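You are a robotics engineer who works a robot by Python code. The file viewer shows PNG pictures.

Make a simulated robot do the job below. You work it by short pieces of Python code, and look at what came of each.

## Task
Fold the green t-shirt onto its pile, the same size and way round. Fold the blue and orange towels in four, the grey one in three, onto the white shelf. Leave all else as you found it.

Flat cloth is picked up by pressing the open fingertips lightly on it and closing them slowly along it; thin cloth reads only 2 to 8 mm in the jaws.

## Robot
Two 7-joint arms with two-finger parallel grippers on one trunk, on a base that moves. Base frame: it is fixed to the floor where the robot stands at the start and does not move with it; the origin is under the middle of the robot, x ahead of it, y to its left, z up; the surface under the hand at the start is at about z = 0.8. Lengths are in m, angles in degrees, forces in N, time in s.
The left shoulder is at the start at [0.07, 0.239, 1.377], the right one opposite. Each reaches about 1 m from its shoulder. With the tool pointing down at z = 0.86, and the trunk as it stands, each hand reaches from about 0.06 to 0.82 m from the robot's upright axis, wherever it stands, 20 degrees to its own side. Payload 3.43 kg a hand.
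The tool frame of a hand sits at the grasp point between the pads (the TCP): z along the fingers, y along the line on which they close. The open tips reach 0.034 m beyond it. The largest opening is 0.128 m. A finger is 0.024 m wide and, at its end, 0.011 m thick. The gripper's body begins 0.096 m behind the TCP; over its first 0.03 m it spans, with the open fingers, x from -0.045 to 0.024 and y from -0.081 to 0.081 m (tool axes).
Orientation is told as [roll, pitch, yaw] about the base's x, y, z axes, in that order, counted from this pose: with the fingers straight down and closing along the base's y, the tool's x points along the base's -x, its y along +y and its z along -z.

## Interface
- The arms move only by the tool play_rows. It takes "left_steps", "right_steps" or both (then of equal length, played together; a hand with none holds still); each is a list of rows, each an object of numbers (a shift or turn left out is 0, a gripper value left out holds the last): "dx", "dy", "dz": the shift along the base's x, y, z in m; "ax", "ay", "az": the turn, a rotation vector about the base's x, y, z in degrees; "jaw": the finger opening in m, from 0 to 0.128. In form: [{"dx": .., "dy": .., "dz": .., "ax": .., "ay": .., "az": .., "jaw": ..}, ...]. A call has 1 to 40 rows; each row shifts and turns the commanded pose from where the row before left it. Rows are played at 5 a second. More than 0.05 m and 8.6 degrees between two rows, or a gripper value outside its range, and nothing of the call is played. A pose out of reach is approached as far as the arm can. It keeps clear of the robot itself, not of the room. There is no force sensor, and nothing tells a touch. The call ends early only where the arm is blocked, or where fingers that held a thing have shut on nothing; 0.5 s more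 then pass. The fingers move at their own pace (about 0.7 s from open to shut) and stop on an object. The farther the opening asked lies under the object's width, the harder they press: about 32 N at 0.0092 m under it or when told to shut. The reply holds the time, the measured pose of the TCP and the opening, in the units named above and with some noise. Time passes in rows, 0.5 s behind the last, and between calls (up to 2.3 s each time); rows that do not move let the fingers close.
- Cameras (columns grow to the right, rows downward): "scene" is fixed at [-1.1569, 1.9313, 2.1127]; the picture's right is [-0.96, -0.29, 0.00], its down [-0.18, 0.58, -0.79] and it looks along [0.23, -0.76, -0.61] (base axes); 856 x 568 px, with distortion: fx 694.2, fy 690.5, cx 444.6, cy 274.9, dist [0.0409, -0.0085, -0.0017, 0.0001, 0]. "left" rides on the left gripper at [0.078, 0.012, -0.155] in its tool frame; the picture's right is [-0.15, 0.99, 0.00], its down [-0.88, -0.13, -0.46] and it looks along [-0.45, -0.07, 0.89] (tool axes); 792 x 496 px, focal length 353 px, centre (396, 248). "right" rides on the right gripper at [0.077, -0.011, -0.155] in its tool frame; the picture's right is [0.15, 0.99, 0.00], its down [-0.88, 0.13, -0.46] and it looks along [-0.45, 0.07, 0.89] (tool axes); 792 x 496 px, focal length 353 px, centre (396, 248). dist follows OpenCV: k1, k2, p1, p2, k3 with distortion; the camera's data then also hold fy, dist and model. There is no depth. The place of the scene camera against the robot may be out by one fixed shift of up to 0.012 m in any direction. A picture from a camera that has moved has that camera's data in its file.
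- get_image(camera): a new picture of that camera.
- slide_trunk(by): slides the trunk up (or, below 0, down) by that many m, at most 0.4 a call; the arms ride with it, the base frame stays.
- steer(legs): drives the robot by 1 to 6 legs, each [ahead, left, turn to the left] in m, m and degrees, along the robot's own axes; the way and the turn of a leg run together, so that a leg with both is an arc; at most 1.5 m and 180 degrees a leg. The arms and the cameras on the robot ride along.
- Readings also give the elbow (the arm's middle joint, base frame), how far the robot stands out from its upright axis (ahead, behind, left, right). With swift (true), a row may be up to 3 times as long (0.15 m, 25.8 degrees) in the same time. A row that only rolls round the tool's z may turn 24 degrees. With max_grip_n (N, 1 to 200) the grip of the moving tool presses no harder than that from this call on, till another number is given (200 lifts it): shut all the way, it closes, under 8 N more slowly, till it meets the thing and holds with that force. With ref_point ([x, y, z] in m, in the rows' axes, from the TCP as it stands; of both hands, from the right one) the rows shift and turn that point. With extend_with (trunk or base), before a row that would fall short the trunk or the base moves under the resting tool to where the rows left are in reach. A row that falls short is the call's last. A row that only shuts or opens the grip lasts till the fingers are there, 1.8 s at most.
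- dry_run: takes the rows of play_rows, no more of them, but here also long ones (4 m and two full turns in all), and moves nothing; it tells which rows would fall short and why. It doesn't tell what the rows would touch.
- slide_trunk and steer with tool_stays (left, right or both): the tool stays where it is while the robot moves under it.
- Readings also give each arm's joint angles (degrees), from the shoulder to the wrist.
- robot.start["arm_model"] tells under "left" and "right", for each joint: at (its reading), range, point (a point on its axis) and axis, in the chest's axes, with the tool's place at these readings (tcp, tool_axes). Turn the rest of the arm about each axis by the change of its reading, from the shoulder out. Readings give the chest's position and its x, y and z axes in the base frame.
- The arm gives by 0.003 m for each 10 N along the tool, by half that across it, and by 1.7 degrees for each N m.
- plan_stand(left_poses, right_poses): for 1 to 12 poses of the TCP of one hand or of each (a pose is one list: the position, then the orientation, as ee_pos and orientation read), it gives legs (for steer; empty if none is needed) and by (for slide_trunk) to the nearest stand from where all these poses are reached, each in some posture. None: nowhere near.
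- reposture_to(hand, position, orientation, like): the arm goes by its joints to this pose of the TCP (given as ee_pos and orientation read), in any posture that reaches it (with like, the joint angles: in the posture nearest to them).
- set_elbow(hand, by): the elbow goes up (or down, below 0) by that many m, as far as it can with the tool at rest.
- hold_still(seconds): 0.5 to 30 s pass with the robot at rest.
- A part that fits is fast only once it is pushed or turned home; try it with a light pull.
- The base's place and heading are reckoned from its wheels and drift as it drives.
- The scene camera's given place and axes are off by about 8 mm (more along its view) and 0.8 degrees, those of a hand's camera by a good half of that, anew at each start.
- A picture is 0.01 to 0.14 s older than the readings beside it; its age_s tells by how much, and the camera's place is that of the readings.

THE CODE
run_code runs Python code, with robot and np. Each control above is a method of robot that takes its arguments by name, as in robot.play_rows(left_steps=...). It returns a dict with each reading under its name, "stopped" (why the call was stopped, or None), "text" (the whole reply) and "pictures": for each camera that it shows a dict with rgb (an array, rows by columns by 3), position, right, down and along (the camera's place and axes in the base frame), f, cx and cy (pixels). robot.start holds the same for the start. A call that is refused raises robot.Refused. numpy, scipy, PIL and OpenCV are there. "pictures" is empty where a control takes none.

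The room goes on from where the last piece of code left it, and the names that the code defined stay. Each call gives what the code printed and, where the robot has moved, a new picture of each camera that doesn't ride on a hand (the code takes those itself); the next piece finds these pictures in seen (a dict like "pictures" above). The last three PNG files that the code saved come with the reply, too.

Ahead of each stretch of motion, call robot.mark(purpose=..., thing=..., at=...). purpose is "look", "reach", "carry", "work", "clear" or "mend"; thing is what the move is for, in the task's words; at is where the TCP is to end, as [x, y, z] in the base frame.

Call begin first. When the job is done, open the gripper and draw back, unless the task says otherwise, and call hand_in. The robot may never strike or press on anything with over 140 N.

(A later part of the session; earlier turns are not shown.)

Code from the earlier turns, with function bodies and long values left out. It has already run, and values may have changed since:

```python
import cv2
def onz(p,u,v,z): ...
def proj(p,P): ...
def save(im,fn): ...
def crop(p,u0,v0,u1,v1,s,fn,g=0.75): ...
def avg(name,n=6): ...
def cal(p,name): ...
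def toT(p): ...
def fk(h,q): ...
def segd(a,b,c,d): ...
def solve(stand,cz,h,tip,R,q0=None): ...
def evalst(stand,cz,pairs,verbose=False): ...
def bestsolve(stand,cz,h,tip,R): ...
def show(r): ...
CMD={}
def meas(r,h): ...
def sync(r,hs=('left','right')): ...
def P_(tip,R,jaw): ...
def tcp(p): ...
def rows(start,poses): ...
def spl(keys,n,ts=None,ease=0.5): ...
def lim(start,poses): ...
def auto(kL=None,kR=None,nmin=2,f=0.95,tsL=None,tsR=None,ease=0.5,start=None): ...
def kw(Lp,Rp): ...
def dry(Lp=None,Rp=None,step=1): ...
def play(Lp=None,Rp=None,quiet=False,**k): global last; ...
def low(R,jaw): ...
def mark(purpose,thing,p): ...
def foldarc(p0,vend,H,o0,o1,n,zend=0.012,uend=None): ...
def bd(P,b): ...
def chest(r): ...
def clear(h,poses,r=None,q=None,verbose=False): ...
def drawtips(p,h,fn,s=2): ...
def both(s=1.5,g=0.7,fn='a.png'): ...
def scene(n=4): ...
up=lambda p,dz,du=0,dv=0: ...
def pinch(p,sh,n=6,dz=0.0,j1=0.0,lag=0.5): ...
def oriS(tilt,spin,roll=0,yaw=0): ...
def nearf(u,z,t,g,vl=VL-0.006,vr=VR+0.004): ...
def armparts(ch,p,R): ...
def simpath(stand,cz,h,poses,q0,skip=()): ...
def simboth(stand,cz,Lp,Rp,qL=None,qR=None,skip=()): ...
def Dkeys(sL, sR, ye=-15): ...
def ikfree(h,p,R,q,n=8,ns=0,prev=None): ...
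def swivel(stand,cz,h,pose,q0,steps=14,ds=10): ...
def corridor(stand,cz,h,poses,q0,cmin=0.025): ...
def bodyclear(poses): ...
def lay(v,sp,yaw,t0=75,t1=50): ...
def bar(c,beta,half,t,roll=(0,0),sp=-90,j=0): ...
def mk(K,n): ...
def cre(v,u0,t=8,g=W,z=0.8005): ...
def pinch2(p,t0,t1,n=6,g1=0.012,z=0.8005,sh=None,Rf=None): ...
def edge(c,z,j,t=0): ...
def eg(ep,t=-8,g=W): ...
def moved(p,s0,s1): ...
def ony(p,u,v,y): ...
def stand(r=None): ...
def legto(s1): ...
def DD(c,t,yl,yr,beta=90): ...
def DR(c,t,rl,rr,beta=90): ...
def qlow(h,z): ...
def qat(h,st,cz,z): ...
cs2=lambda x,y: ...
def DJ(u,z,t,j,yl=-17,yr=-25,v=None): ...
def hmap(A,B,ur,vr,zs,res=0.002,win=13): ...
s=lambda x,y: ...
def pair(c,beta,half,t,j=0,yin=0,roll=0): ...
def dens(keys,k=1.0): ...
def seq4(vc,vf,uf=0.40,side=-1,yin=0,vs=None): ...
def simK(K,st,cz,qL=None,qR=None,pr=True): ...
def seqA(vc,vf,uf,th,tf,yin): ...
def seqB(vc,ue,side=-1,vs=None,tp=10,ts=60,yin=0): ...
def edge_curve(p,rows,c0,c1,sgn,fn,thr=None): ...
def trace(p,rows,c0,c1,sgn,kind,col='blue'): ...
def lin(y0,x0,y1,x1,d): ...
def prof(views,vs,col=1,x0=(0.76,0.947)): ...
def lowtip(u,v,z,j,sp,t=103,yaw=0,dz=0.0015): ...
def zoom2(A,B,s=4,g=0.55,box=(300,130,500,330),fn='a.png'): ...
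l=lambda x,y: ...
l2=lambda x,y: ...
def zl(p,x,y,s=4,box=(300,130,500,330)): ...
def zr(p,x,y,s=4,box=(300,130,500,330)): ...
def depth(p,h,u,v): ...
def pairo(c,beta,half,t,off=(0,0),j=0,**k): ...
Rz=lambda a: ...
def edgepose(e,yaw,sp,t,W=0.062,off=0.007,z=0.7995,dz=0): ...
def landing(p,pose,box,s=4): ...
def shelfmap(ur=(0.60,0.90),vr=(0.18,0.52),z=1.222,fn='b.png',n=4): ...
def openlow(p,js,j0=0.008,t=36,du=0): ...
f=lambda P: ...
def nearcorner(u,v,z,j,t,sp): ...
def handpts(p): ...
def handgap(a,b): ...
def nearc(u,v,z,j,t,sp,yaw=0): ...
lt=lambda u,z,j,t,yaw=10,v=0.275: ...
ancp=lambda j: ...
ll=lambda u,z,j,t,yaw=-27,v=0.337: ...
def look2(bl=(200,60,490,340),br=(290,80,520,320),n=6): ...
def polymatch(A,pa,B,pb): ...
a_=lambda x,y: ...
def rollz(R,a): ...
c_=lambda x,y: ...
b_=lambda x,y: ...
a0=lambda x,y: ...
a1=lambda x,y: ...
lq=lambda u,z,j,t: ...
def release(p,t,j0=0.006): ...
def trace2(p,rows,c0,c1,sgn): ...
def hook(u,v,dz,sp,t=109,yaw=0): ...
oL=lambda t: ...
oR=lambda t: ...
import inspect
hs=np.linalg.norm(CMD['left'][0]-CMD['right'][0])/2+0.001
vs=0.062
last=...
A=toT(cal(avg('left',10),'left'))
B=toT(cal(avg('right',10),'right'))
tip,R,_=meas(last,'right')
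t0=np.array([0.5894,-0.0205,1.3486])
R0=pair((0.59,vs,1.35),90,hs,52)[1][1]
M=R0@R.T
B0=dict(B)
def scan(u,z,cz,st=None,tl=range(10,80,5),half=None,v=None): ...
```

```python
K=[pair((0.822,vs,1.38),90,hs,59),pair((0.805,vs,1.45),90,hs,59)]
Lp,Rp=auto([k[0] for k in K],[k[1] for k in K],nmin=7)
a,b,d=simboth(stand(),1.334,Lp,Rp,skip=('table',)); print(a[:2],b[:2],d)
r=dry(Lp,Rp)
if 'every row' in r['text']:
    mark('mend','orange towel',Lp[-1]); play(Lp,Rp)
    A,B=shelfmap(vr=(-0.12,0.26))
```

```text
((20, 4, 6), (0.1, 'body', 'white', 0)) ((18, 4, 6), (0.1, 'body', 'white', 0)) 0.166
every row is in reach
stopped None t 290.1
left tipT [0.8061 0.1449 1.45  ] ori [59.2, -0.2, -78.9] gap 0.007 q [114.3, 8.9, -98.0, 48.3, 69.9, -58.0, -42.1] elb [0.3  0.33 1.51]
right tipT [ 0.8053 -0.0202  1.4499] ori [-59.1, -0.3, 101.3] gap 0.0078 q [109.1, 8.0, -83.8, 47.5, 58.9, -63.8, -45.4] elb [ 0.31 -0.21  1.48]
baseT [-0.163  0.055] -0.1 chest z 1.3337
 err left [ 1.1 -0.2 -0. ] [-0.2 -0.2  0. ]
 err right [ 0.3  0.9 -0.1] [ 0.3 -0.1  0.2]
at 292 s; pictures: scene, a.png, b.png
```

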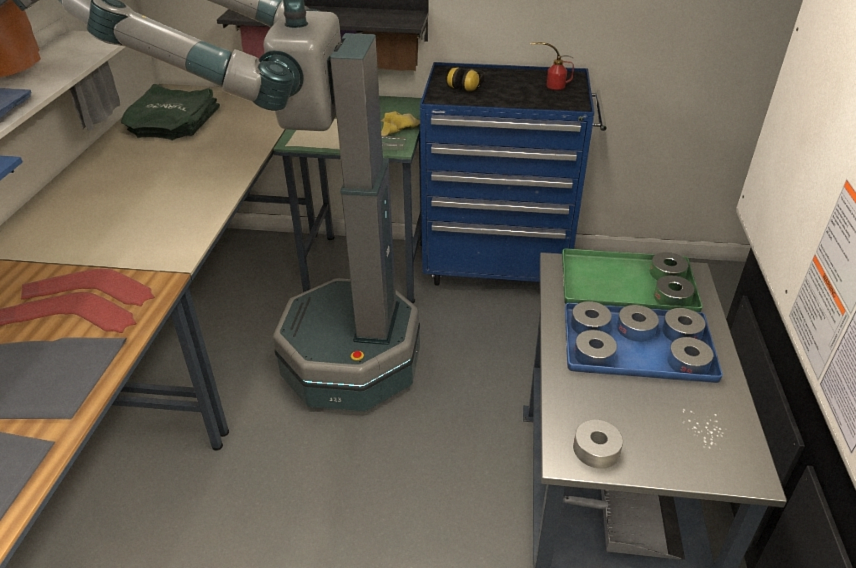

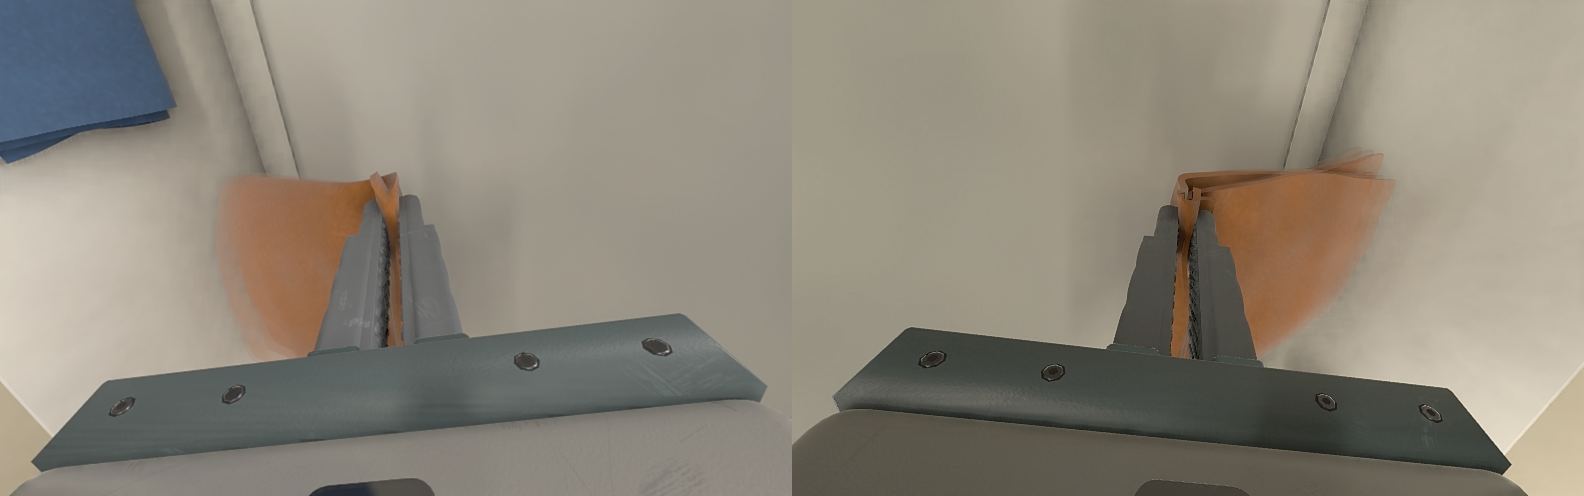

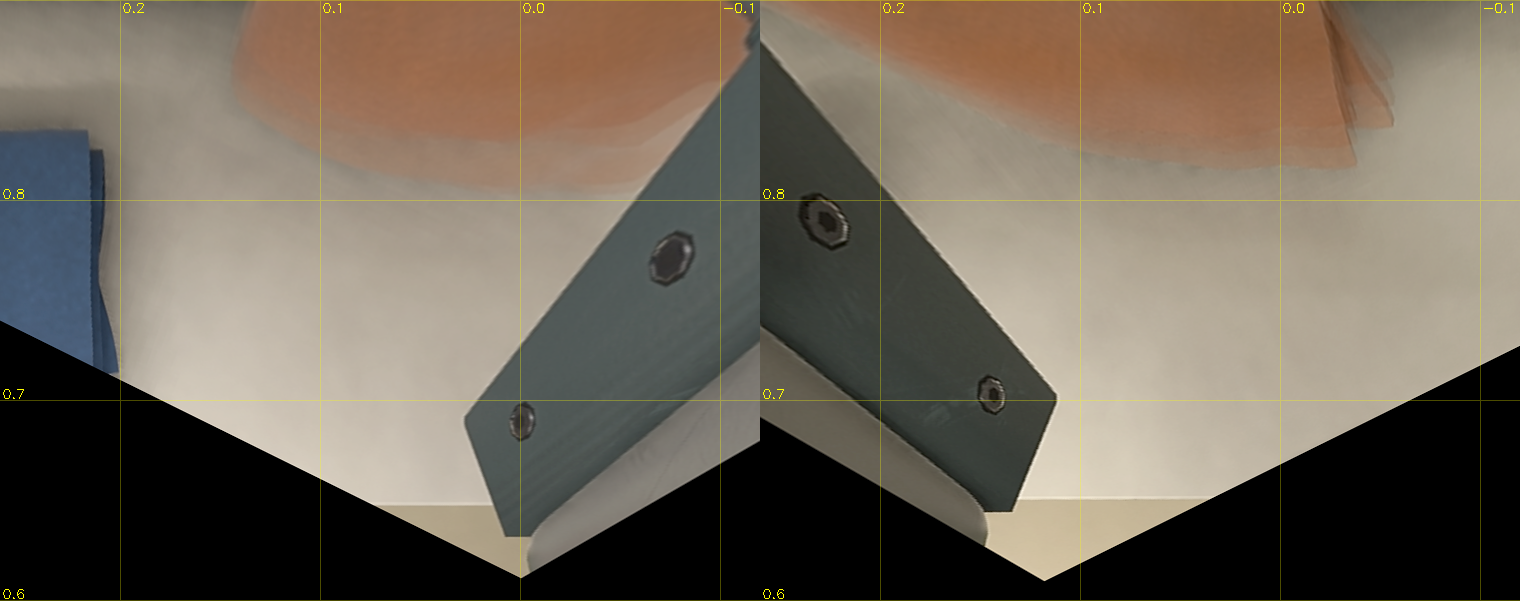

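```python
K=[pair((0.787,vs,1.427),90,hs,54),pair((0.745,vs,1.388),90,hs,45),pair((0.706,vs,1.348),90,hs,37),pair((0.678,vs,1.318),90,hs,32)]
Lp,Rp=auto([k[0] for k in K],[k[1] for k in K],nmin=11,ease=0.3)
a,b,d=simboth(stand(),1.334,Lp,Rp,skip=('table',)); print(a[:2],b[:2],d)
r=dry(Lp,Rp)
if 'every row' in r['text']:
    mark('carry','orange towel',Lp[-1]); play(Lp,Rp)
    A,B=shelfmap(vr=(-0.12,0.26))
```

```text
((21, 4, 0), (0.167, 'body', 'wall', 0)) ((19, 4, 0), (0.167, 'body', 'wall', 0)) 0.166
every row is in reach
stopped None t 297.1
left tipT [0.6787 0.1453 1.3193] ori [32.6, -0.3, -78.6] gap 0.0068 q [112.2, 16.2, -96.0, 67.5, 83.8, -77.8, -37.1] elb [0.29 0.39 1.49]
right tipT [ 0.6775 -0.0204  1.3188] ori [-32.5, 0.2, 100.9] gap 0.0076 q [105.3, 15.0, -82.3, 66.8, 73.2, -86.3, -38.7] elb [ 0.31 -0.26  1.45]
baseT [-0.163  0.055] -0.1 chest z 1.3344
 err left [0.7 0.3 1.3] [-0.3 -0.6  0.3]
 err right [-0.5  0.7  0.8] [-0.2 -0.5 -0.2]
at 297 s; pictures: scene, a.png, b.png
```

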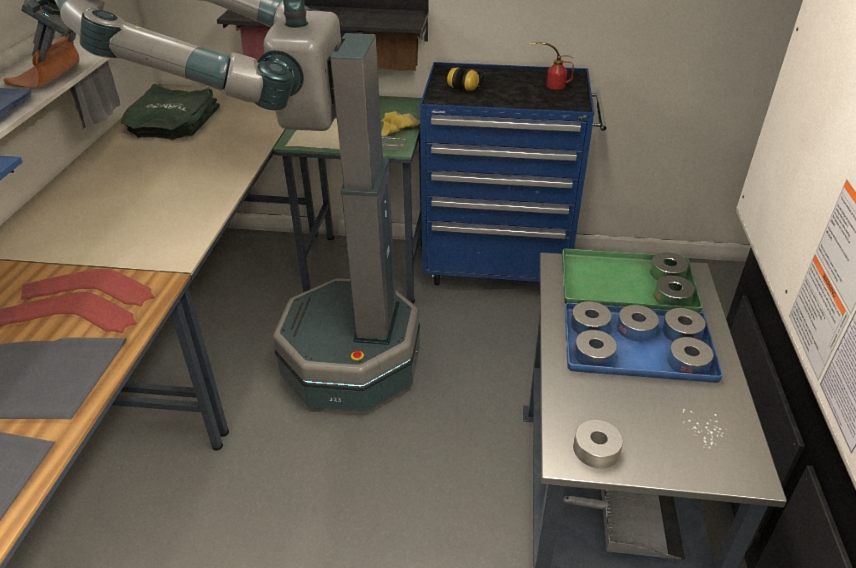

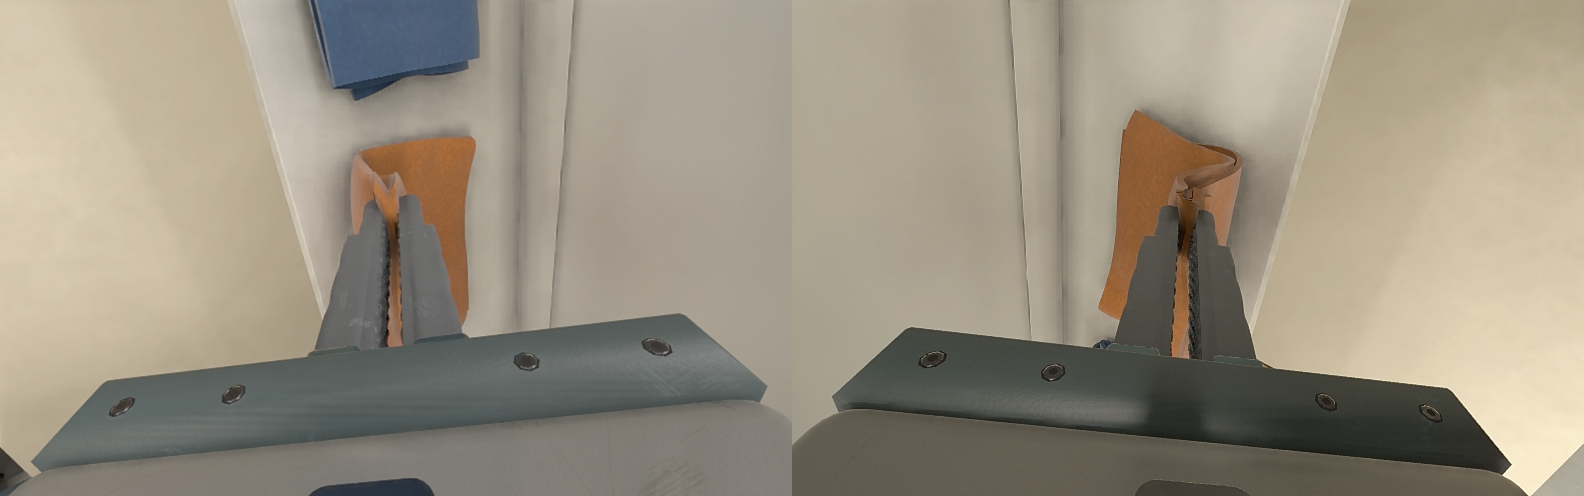

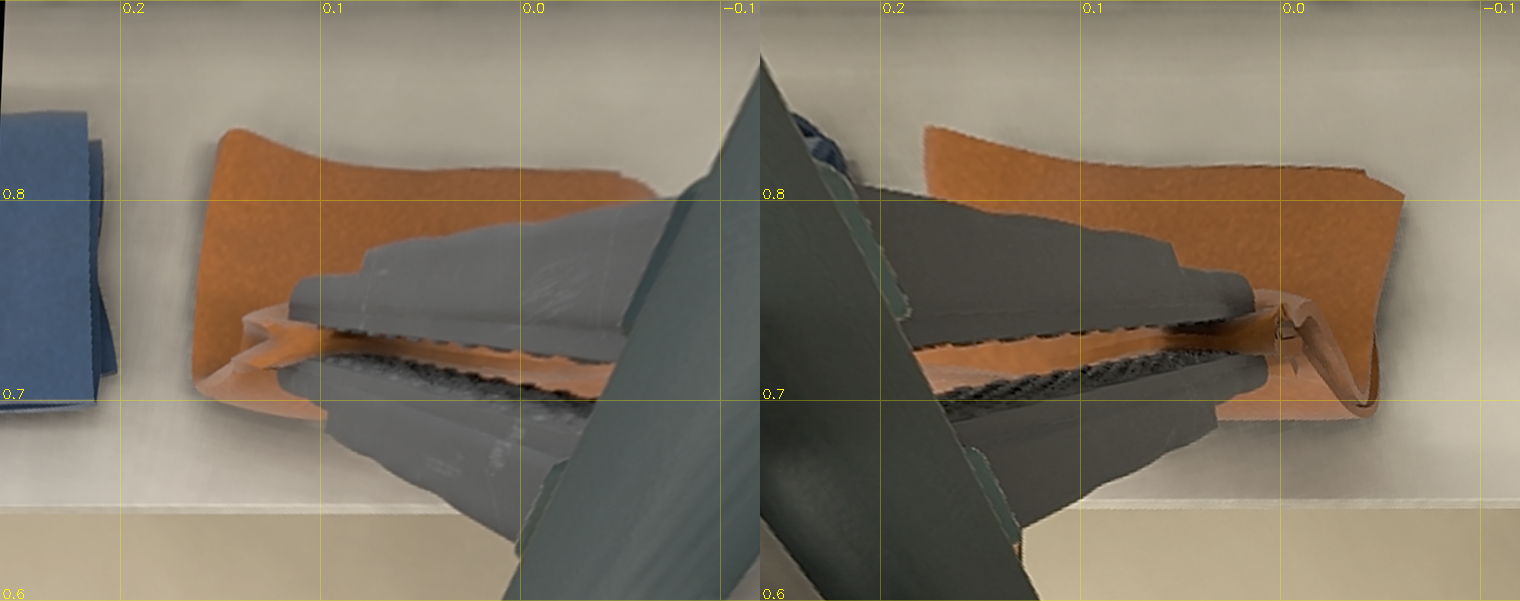

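```python
K=[pair((0.708,vs-0.002,1.314),90,hs,32),pair((0.745,vs-0.004,1.292),90,hs,35)]
Lp,Rp=auto([k[0] for k in K],[k[1] for k in K],nmin=6,ease=0.4)
r=dry(Lp,Rp)
if 'every row' in r['text']:
    mark('work','orange towel',Lp[-1]); play(Lp,Rp)
    A,B=shelfmap(vr=(-0.12,0.26))
    a=cv2.resize(A['rgb'][90:340,240:500],None,fx=3.5,fy=3.5,interpolation=cv2.INTER_CUBIC); b=cv2.resize(B['rgb'][90:340,290:550],None,fx=3.5,fy=3.5,interpolation=cv2.INTER_CUBIC)
    save((255*(np.hstack([a,b])/255.)**0.65).astype(np.uint8),'c.png')
```

```text
every row is in reach
stopped None t 299.0
left tipT [0.746  0.1408 1.2921] ori [35.3, -0.1, -78.8] gap 0.0068 q [108.0, 9.8, -97.5, 51.5, 82.5, -71.1, -45.7] elb [0.31 0.34 1.46]
right tipT [ 0.7447 -0.0245  1.2927] ori [-34.9, 0.1, 100.8] gap 0.0076 q [102.9, 9.5, -84.2, 51.0, 71.3, -77.9, -47.5] elb [ 0.32 -0.22  1.43]
baseT [-0.163  0.055] -0.1 chest z 1.3343
 err left [ 1.  -0.3  0.1] [-0.1 -0.3  0.1]
 err right [-0.3  0.5  0.7] [-0.1  0.1 -0.3]
at 299 s; pictures: scene, a.png, b.png, c.png
```

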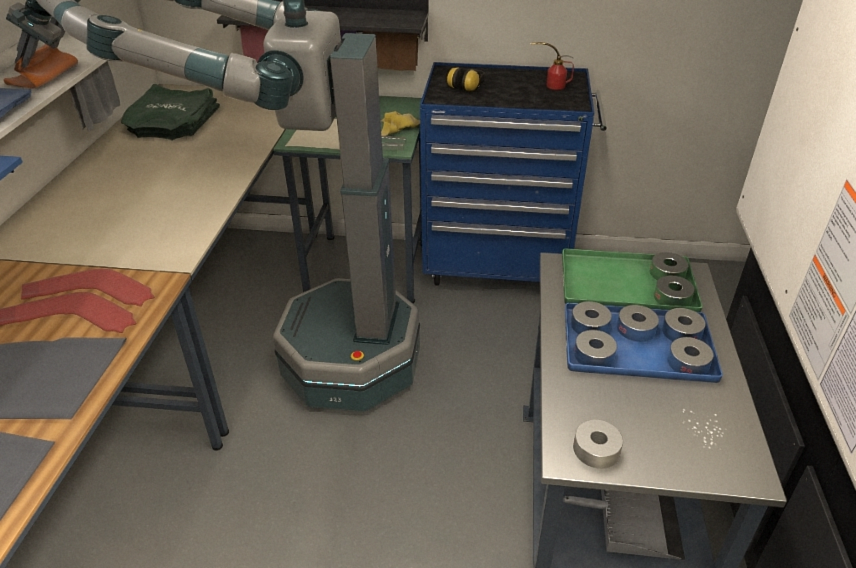

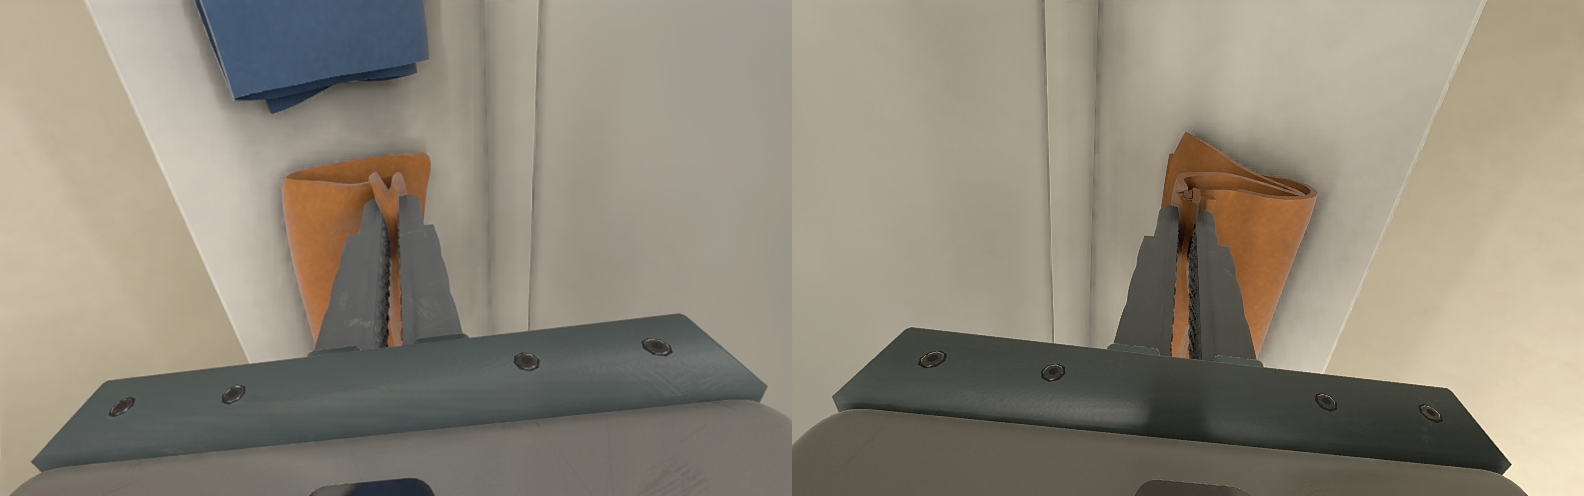

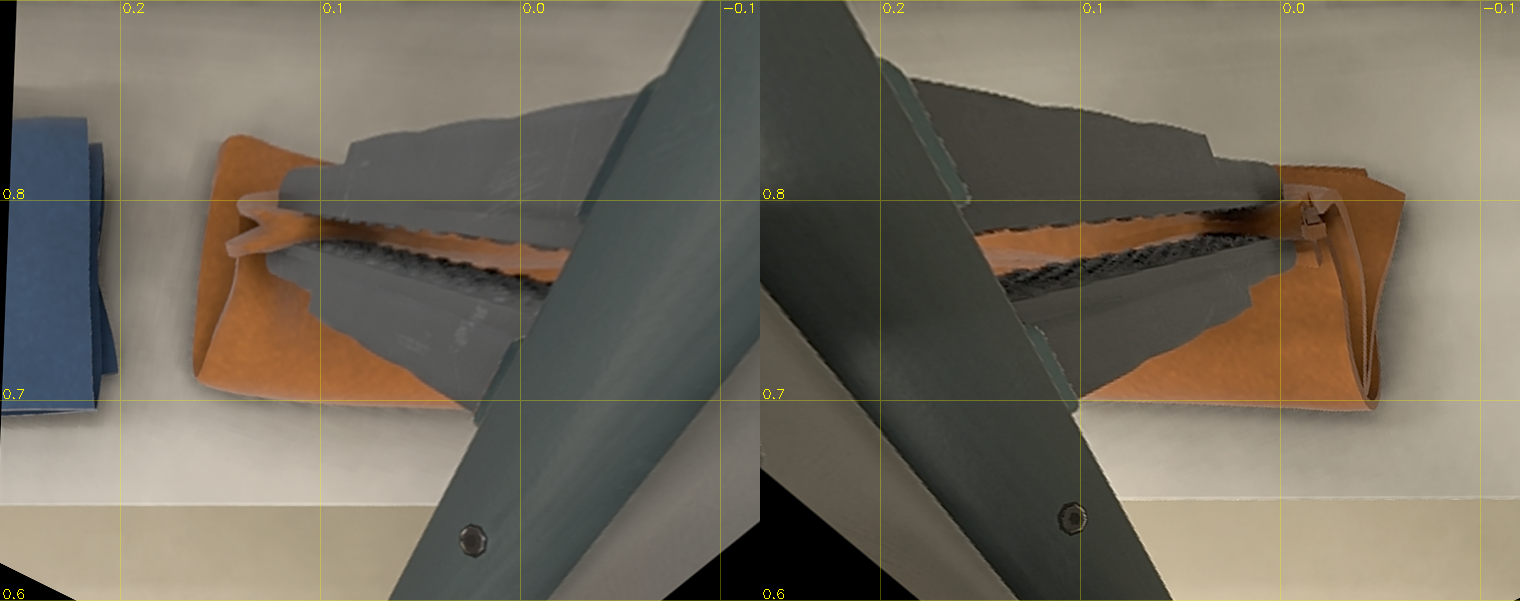

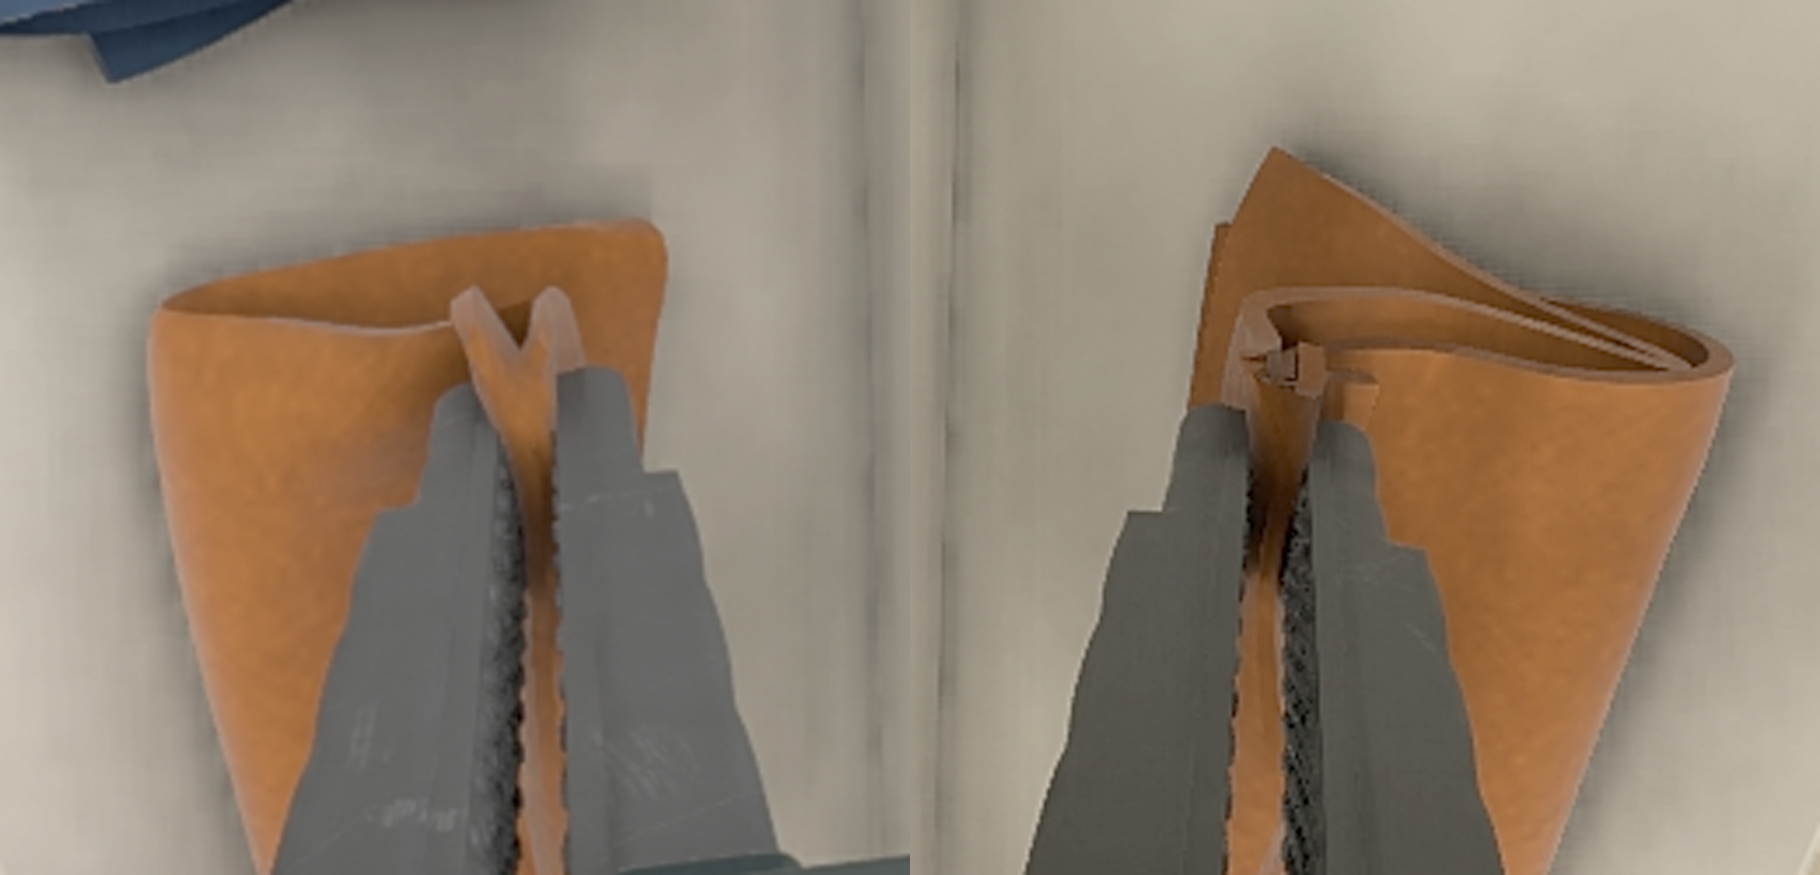

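```python
K=[pairo((0.759,vs-0.005,1.273),90,hs,36,(0.004,0)),pairo((0.766,vs-0.005,1.254),90,hs,37,(0.007,0))]
Lp,Rp=auto([k[0] for k in K],[k[1] for k in K],nmin=4,ease=0.4)
def openfwd(p,t,js,du=(),j0=0.008):
    c,s=np.cos(np.radians(t)),np.sin(np.radians(t))
    return [P_(p[0]+[(j-j0)/2*c+d,0,(j-j0)/2*s],p[1],j) for j,d in zip(js,du)]
js=(0.018,0.03,0.042,0.05); du=(0,0.002,0.005,0.009)
Lp+=openfwd(Lp[-1],37,js,du); Rp+=openfwd(Rp[-1],37,js,du)
r=dry(Lp,Rp)
if 'every row' in r['text']:
    mark('work','orange towel',Lp[-1]); play(Lp,Rp)
    A,B=shelfmap(vr=(-0.12,0.26))
    def zz(A,B):
        a=cv2.resize(A['rgb'][90:340,240:500],None,fx=3.5,fy=3.5,interpolation=cv2.INTER_CUBIC); b=cv2.resize(B['rgb'][90:340,290:550],None,fx=3.5,fy=3.5,interpolation=cv2.INTER_CUBIC)
        save((255*(np.hstack([a,b])/255.)**0.65).astype(np.uint8),'c.png')
    zz(A,B)
```

```text
every row is in reach
stopped None t 302.1
left tipT [0.8021 0.14   1.2664] ori [37.2, -0.4, -78.3] gap 0.05 q [102.9, 0.4, -95.0, 28.1, 82.1, -66.1, -58.7] elb [0.32 0.27 1.43]
right tipT [ 0.7908 -0.0274  1.2663] ori [-37.2, -0.1, 100.9] gap 0.0498 q [100.1, 4.1, -83.2, 36.8, 69.4, -71.0, -55.3] elb [ 0.33 -0.18  1.41]
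baseT [-0.163  0.055] -0.1 chest z 1.3343
 err left [ 3.4 -0.1 -0.2] [-0.4 -0.2  0.6]
 err right [-1.  -1.4 -0.3] [ 0.1 -0.2 -0.2]
at 302 s; pictures: scene, a.png, b.png, c.png
```

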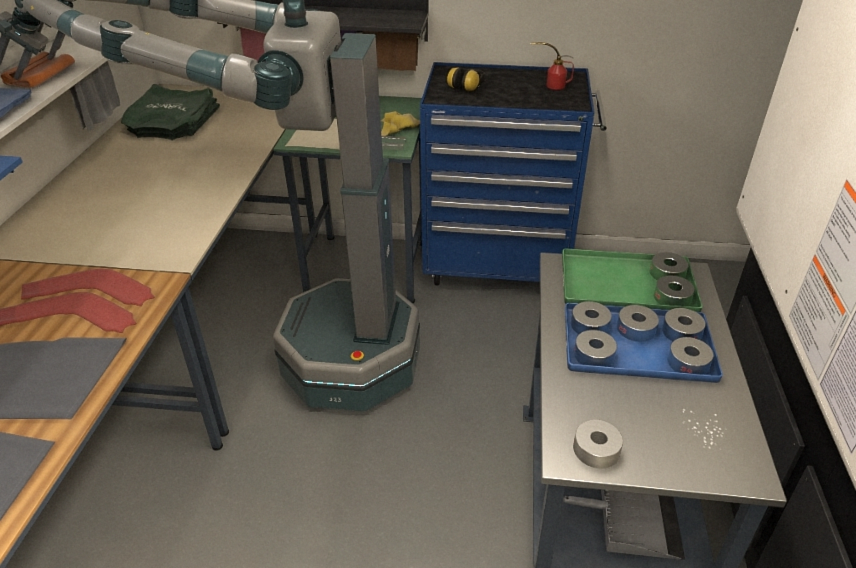

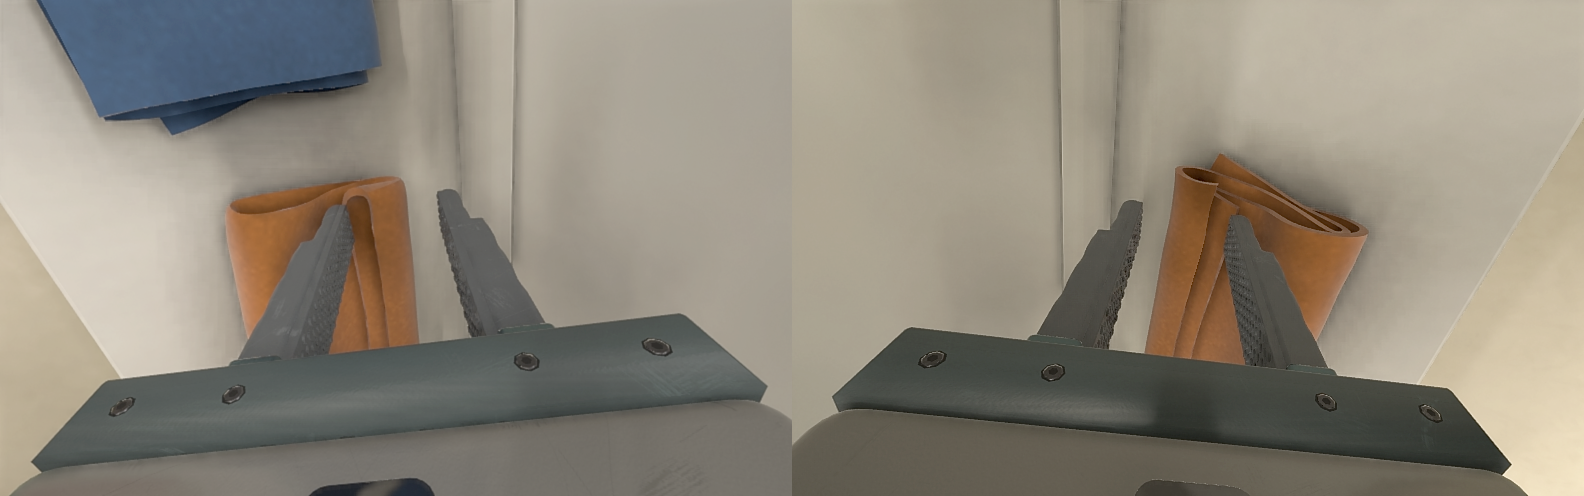

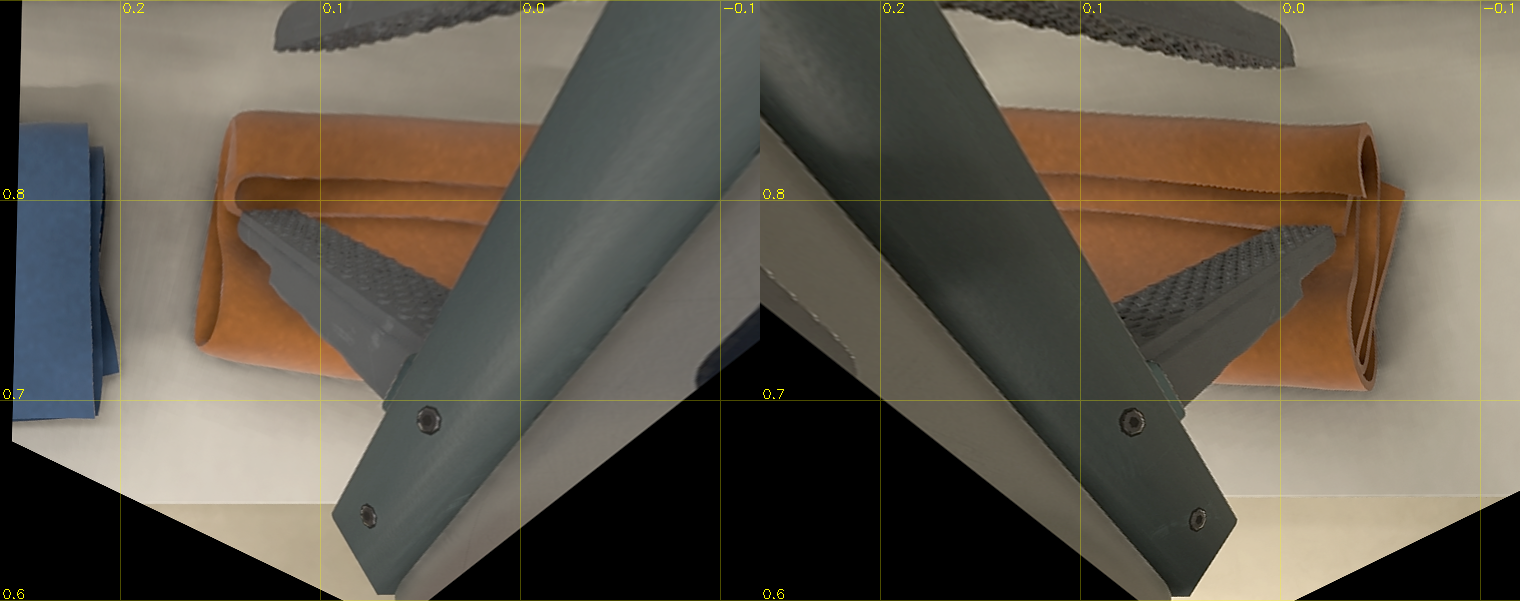

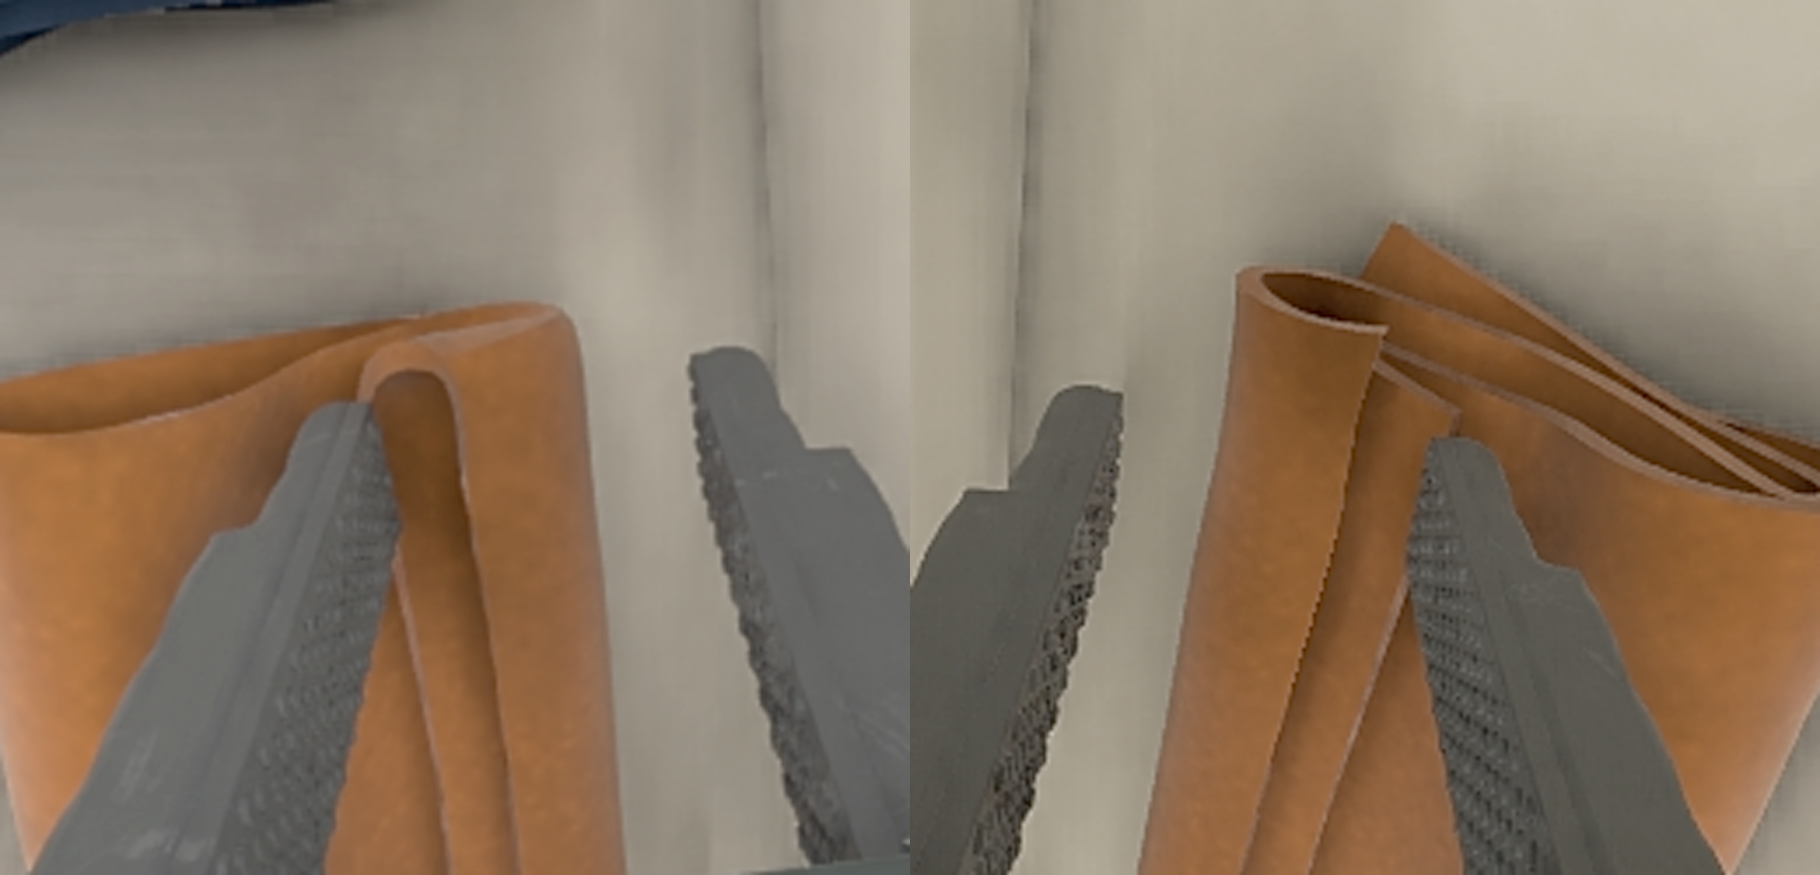

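```python
A=toT(cal(avg('left',10),'left')); B=toT(cal(avg('right',10),'right'))
crop(B,360,140,590,300,7,'a.png',0.55); crop(A,215,150,430,300,7,'b.png',0.55)
S=scene(6); crop(S,0,30,130,110,10,'c.png',0.7)
for h in ('left','right'):
    tip,R,j=meas(last,h); n=R[:,1]*np.sign(R[2,1]); print(h,(tip-n*j/2).round(4),(tip-n*(j/2+0.011)).round(4))
print(A['position'],B['position'])
```

```text
left [0.7822 0.1397 1.2513] [0.7734 0.1395 1.2447]
right [ 0.771  -0.0273  1.2513] [ 0.7622 -0.0273  1.2446]
[0.69590004 0.21455317 1.42368702] [ 0.6857201  -0.10781842  1.42373591]
at 302 s; pictures: a.png, b.png, c.png
```

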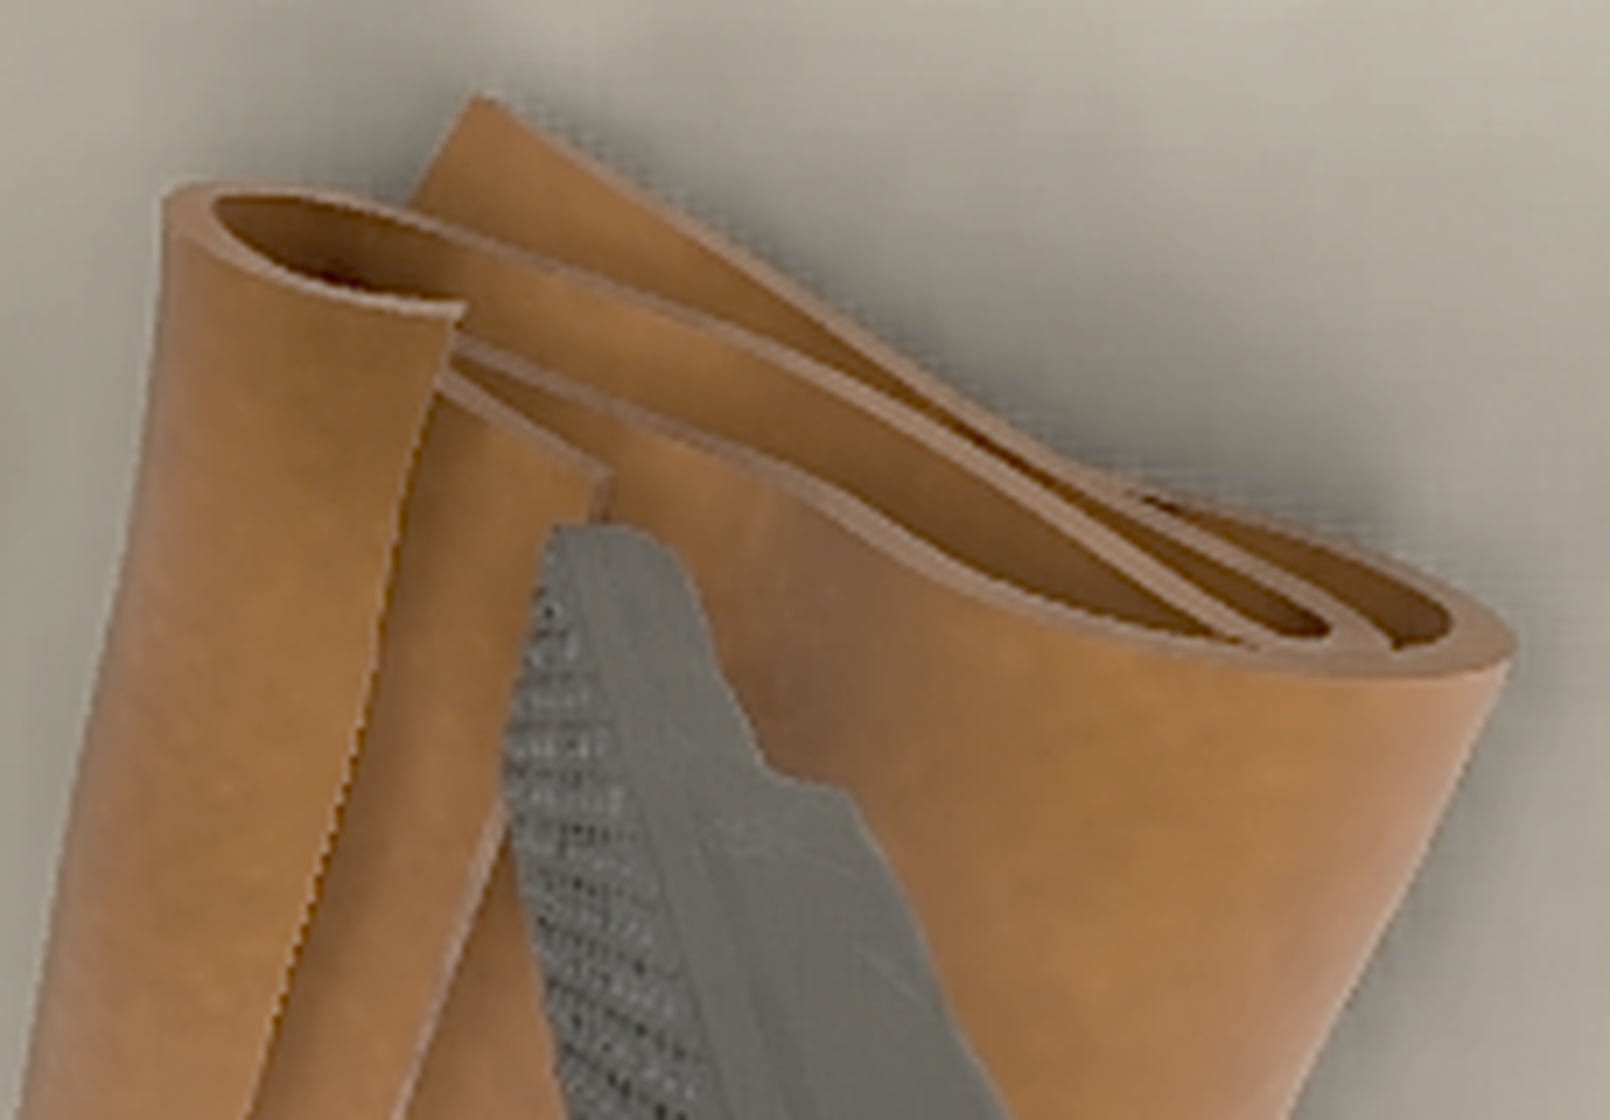

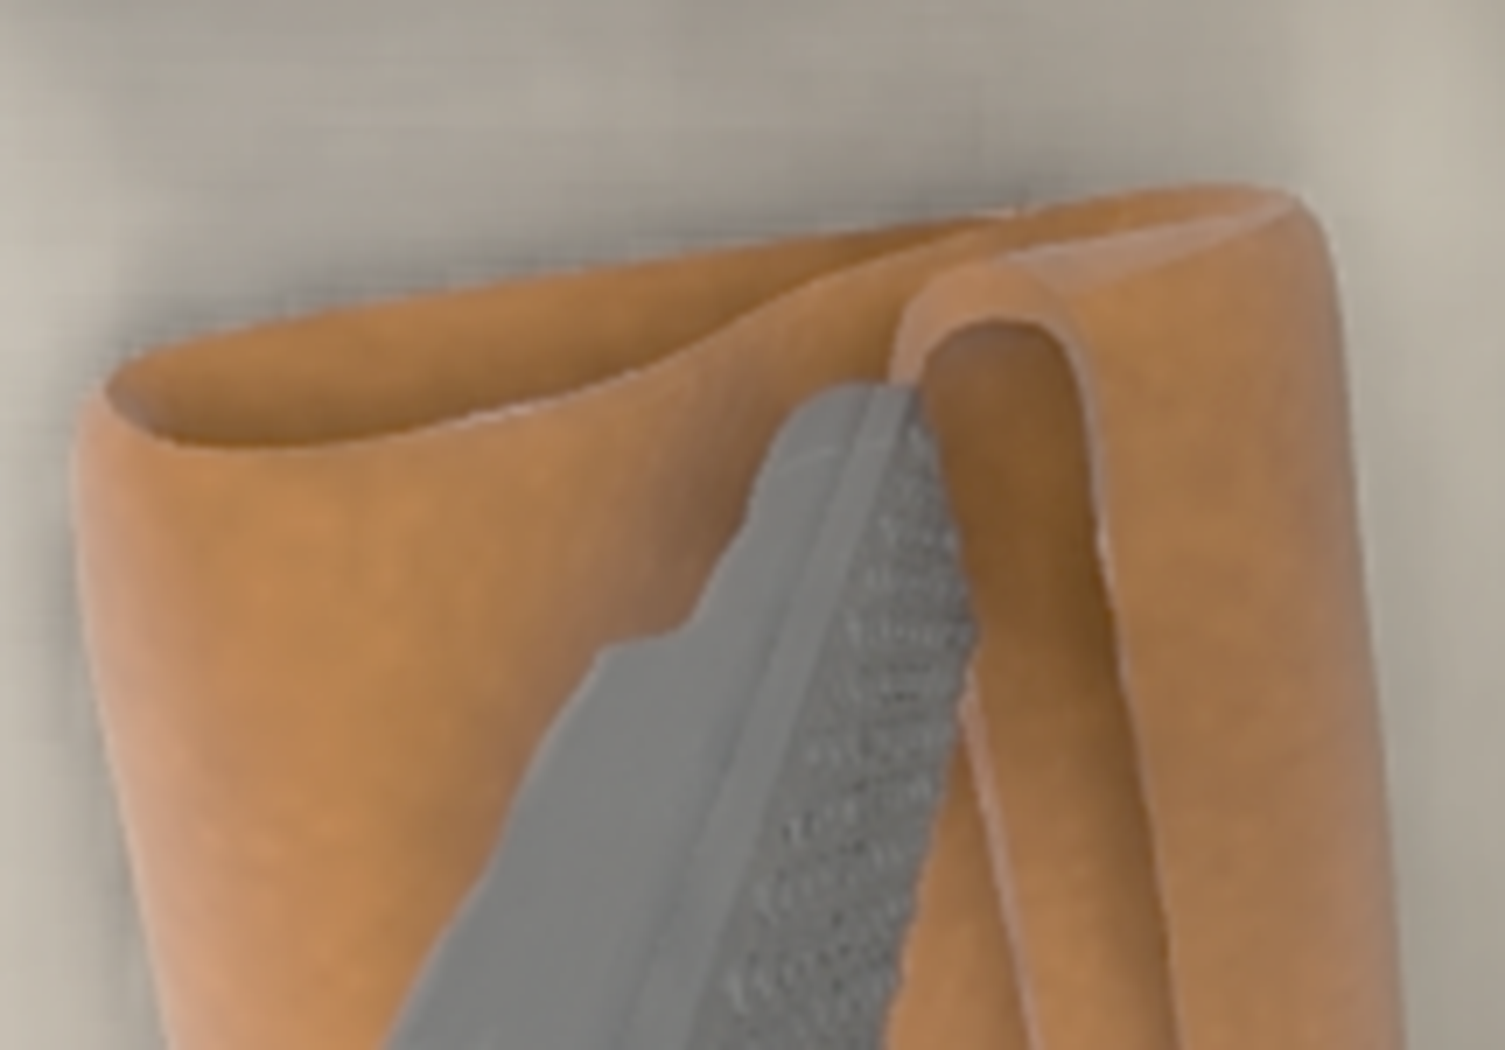

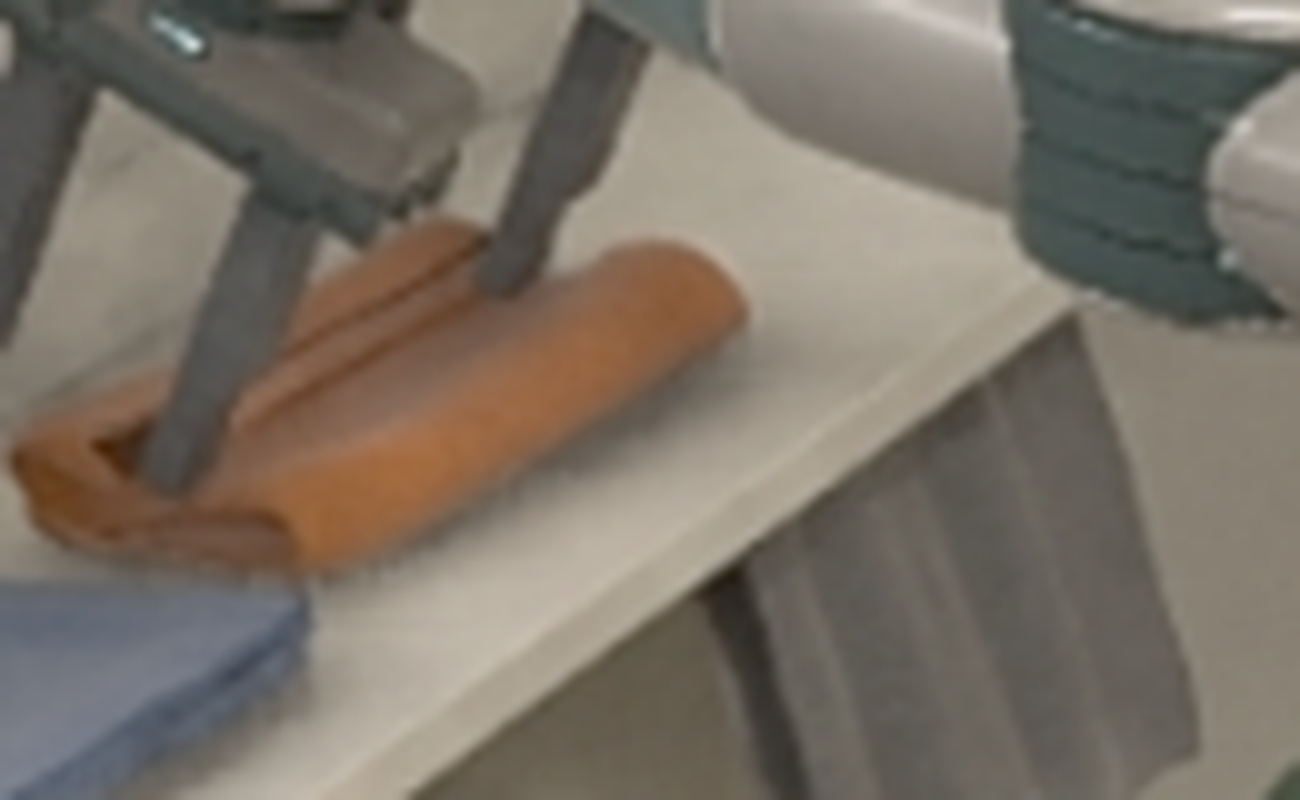

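```python
Lp=[up(CMD['left'],0.002,-0.007),up(CMD['left'],0.004,-0.016)]; Rp=[up(CMD['right'],0.002,-0.007),up(CMD['right'],0.004,-0.015)]
mark('work','orange towel',Lp[-1]); play(Lp,Rp)
robot.hold_still(seconds=0.5)
A,B=shelfmap(vr=(-0.12,0.26)); zz(A,B)
```

```text
stopped None t 303.9
left tipT [0.7821 0.1396 1.2711] ori [37.2, -0.4, -78.4] gap 0.05 q [104.3, 5.7, -95.8, 41.0, 80.1, -67.6, -50.7] elb [0.32 0.31 1.44]
right tipT [ 0.7752 -0.0275  1.2705] ori [-37.2, -0.1, 100.9] gap 0.0498 q [100.3, 7.4, -83.4, 44.8, 68.5, -73.1, -50.8] elb [ 0.32 -0.2   1.41]
baseT [-0.163  0.055] -0.1 chest z 1.3343
 err left [-0.7 -0.5  0.5] [-0.4 -0.2  0.5]
 err right [-1.6 -1.5 -0.1] [ 0.1 -0.2 -0.2]
at 304 s; pictures: scene, a.png, b.png, c.png
```

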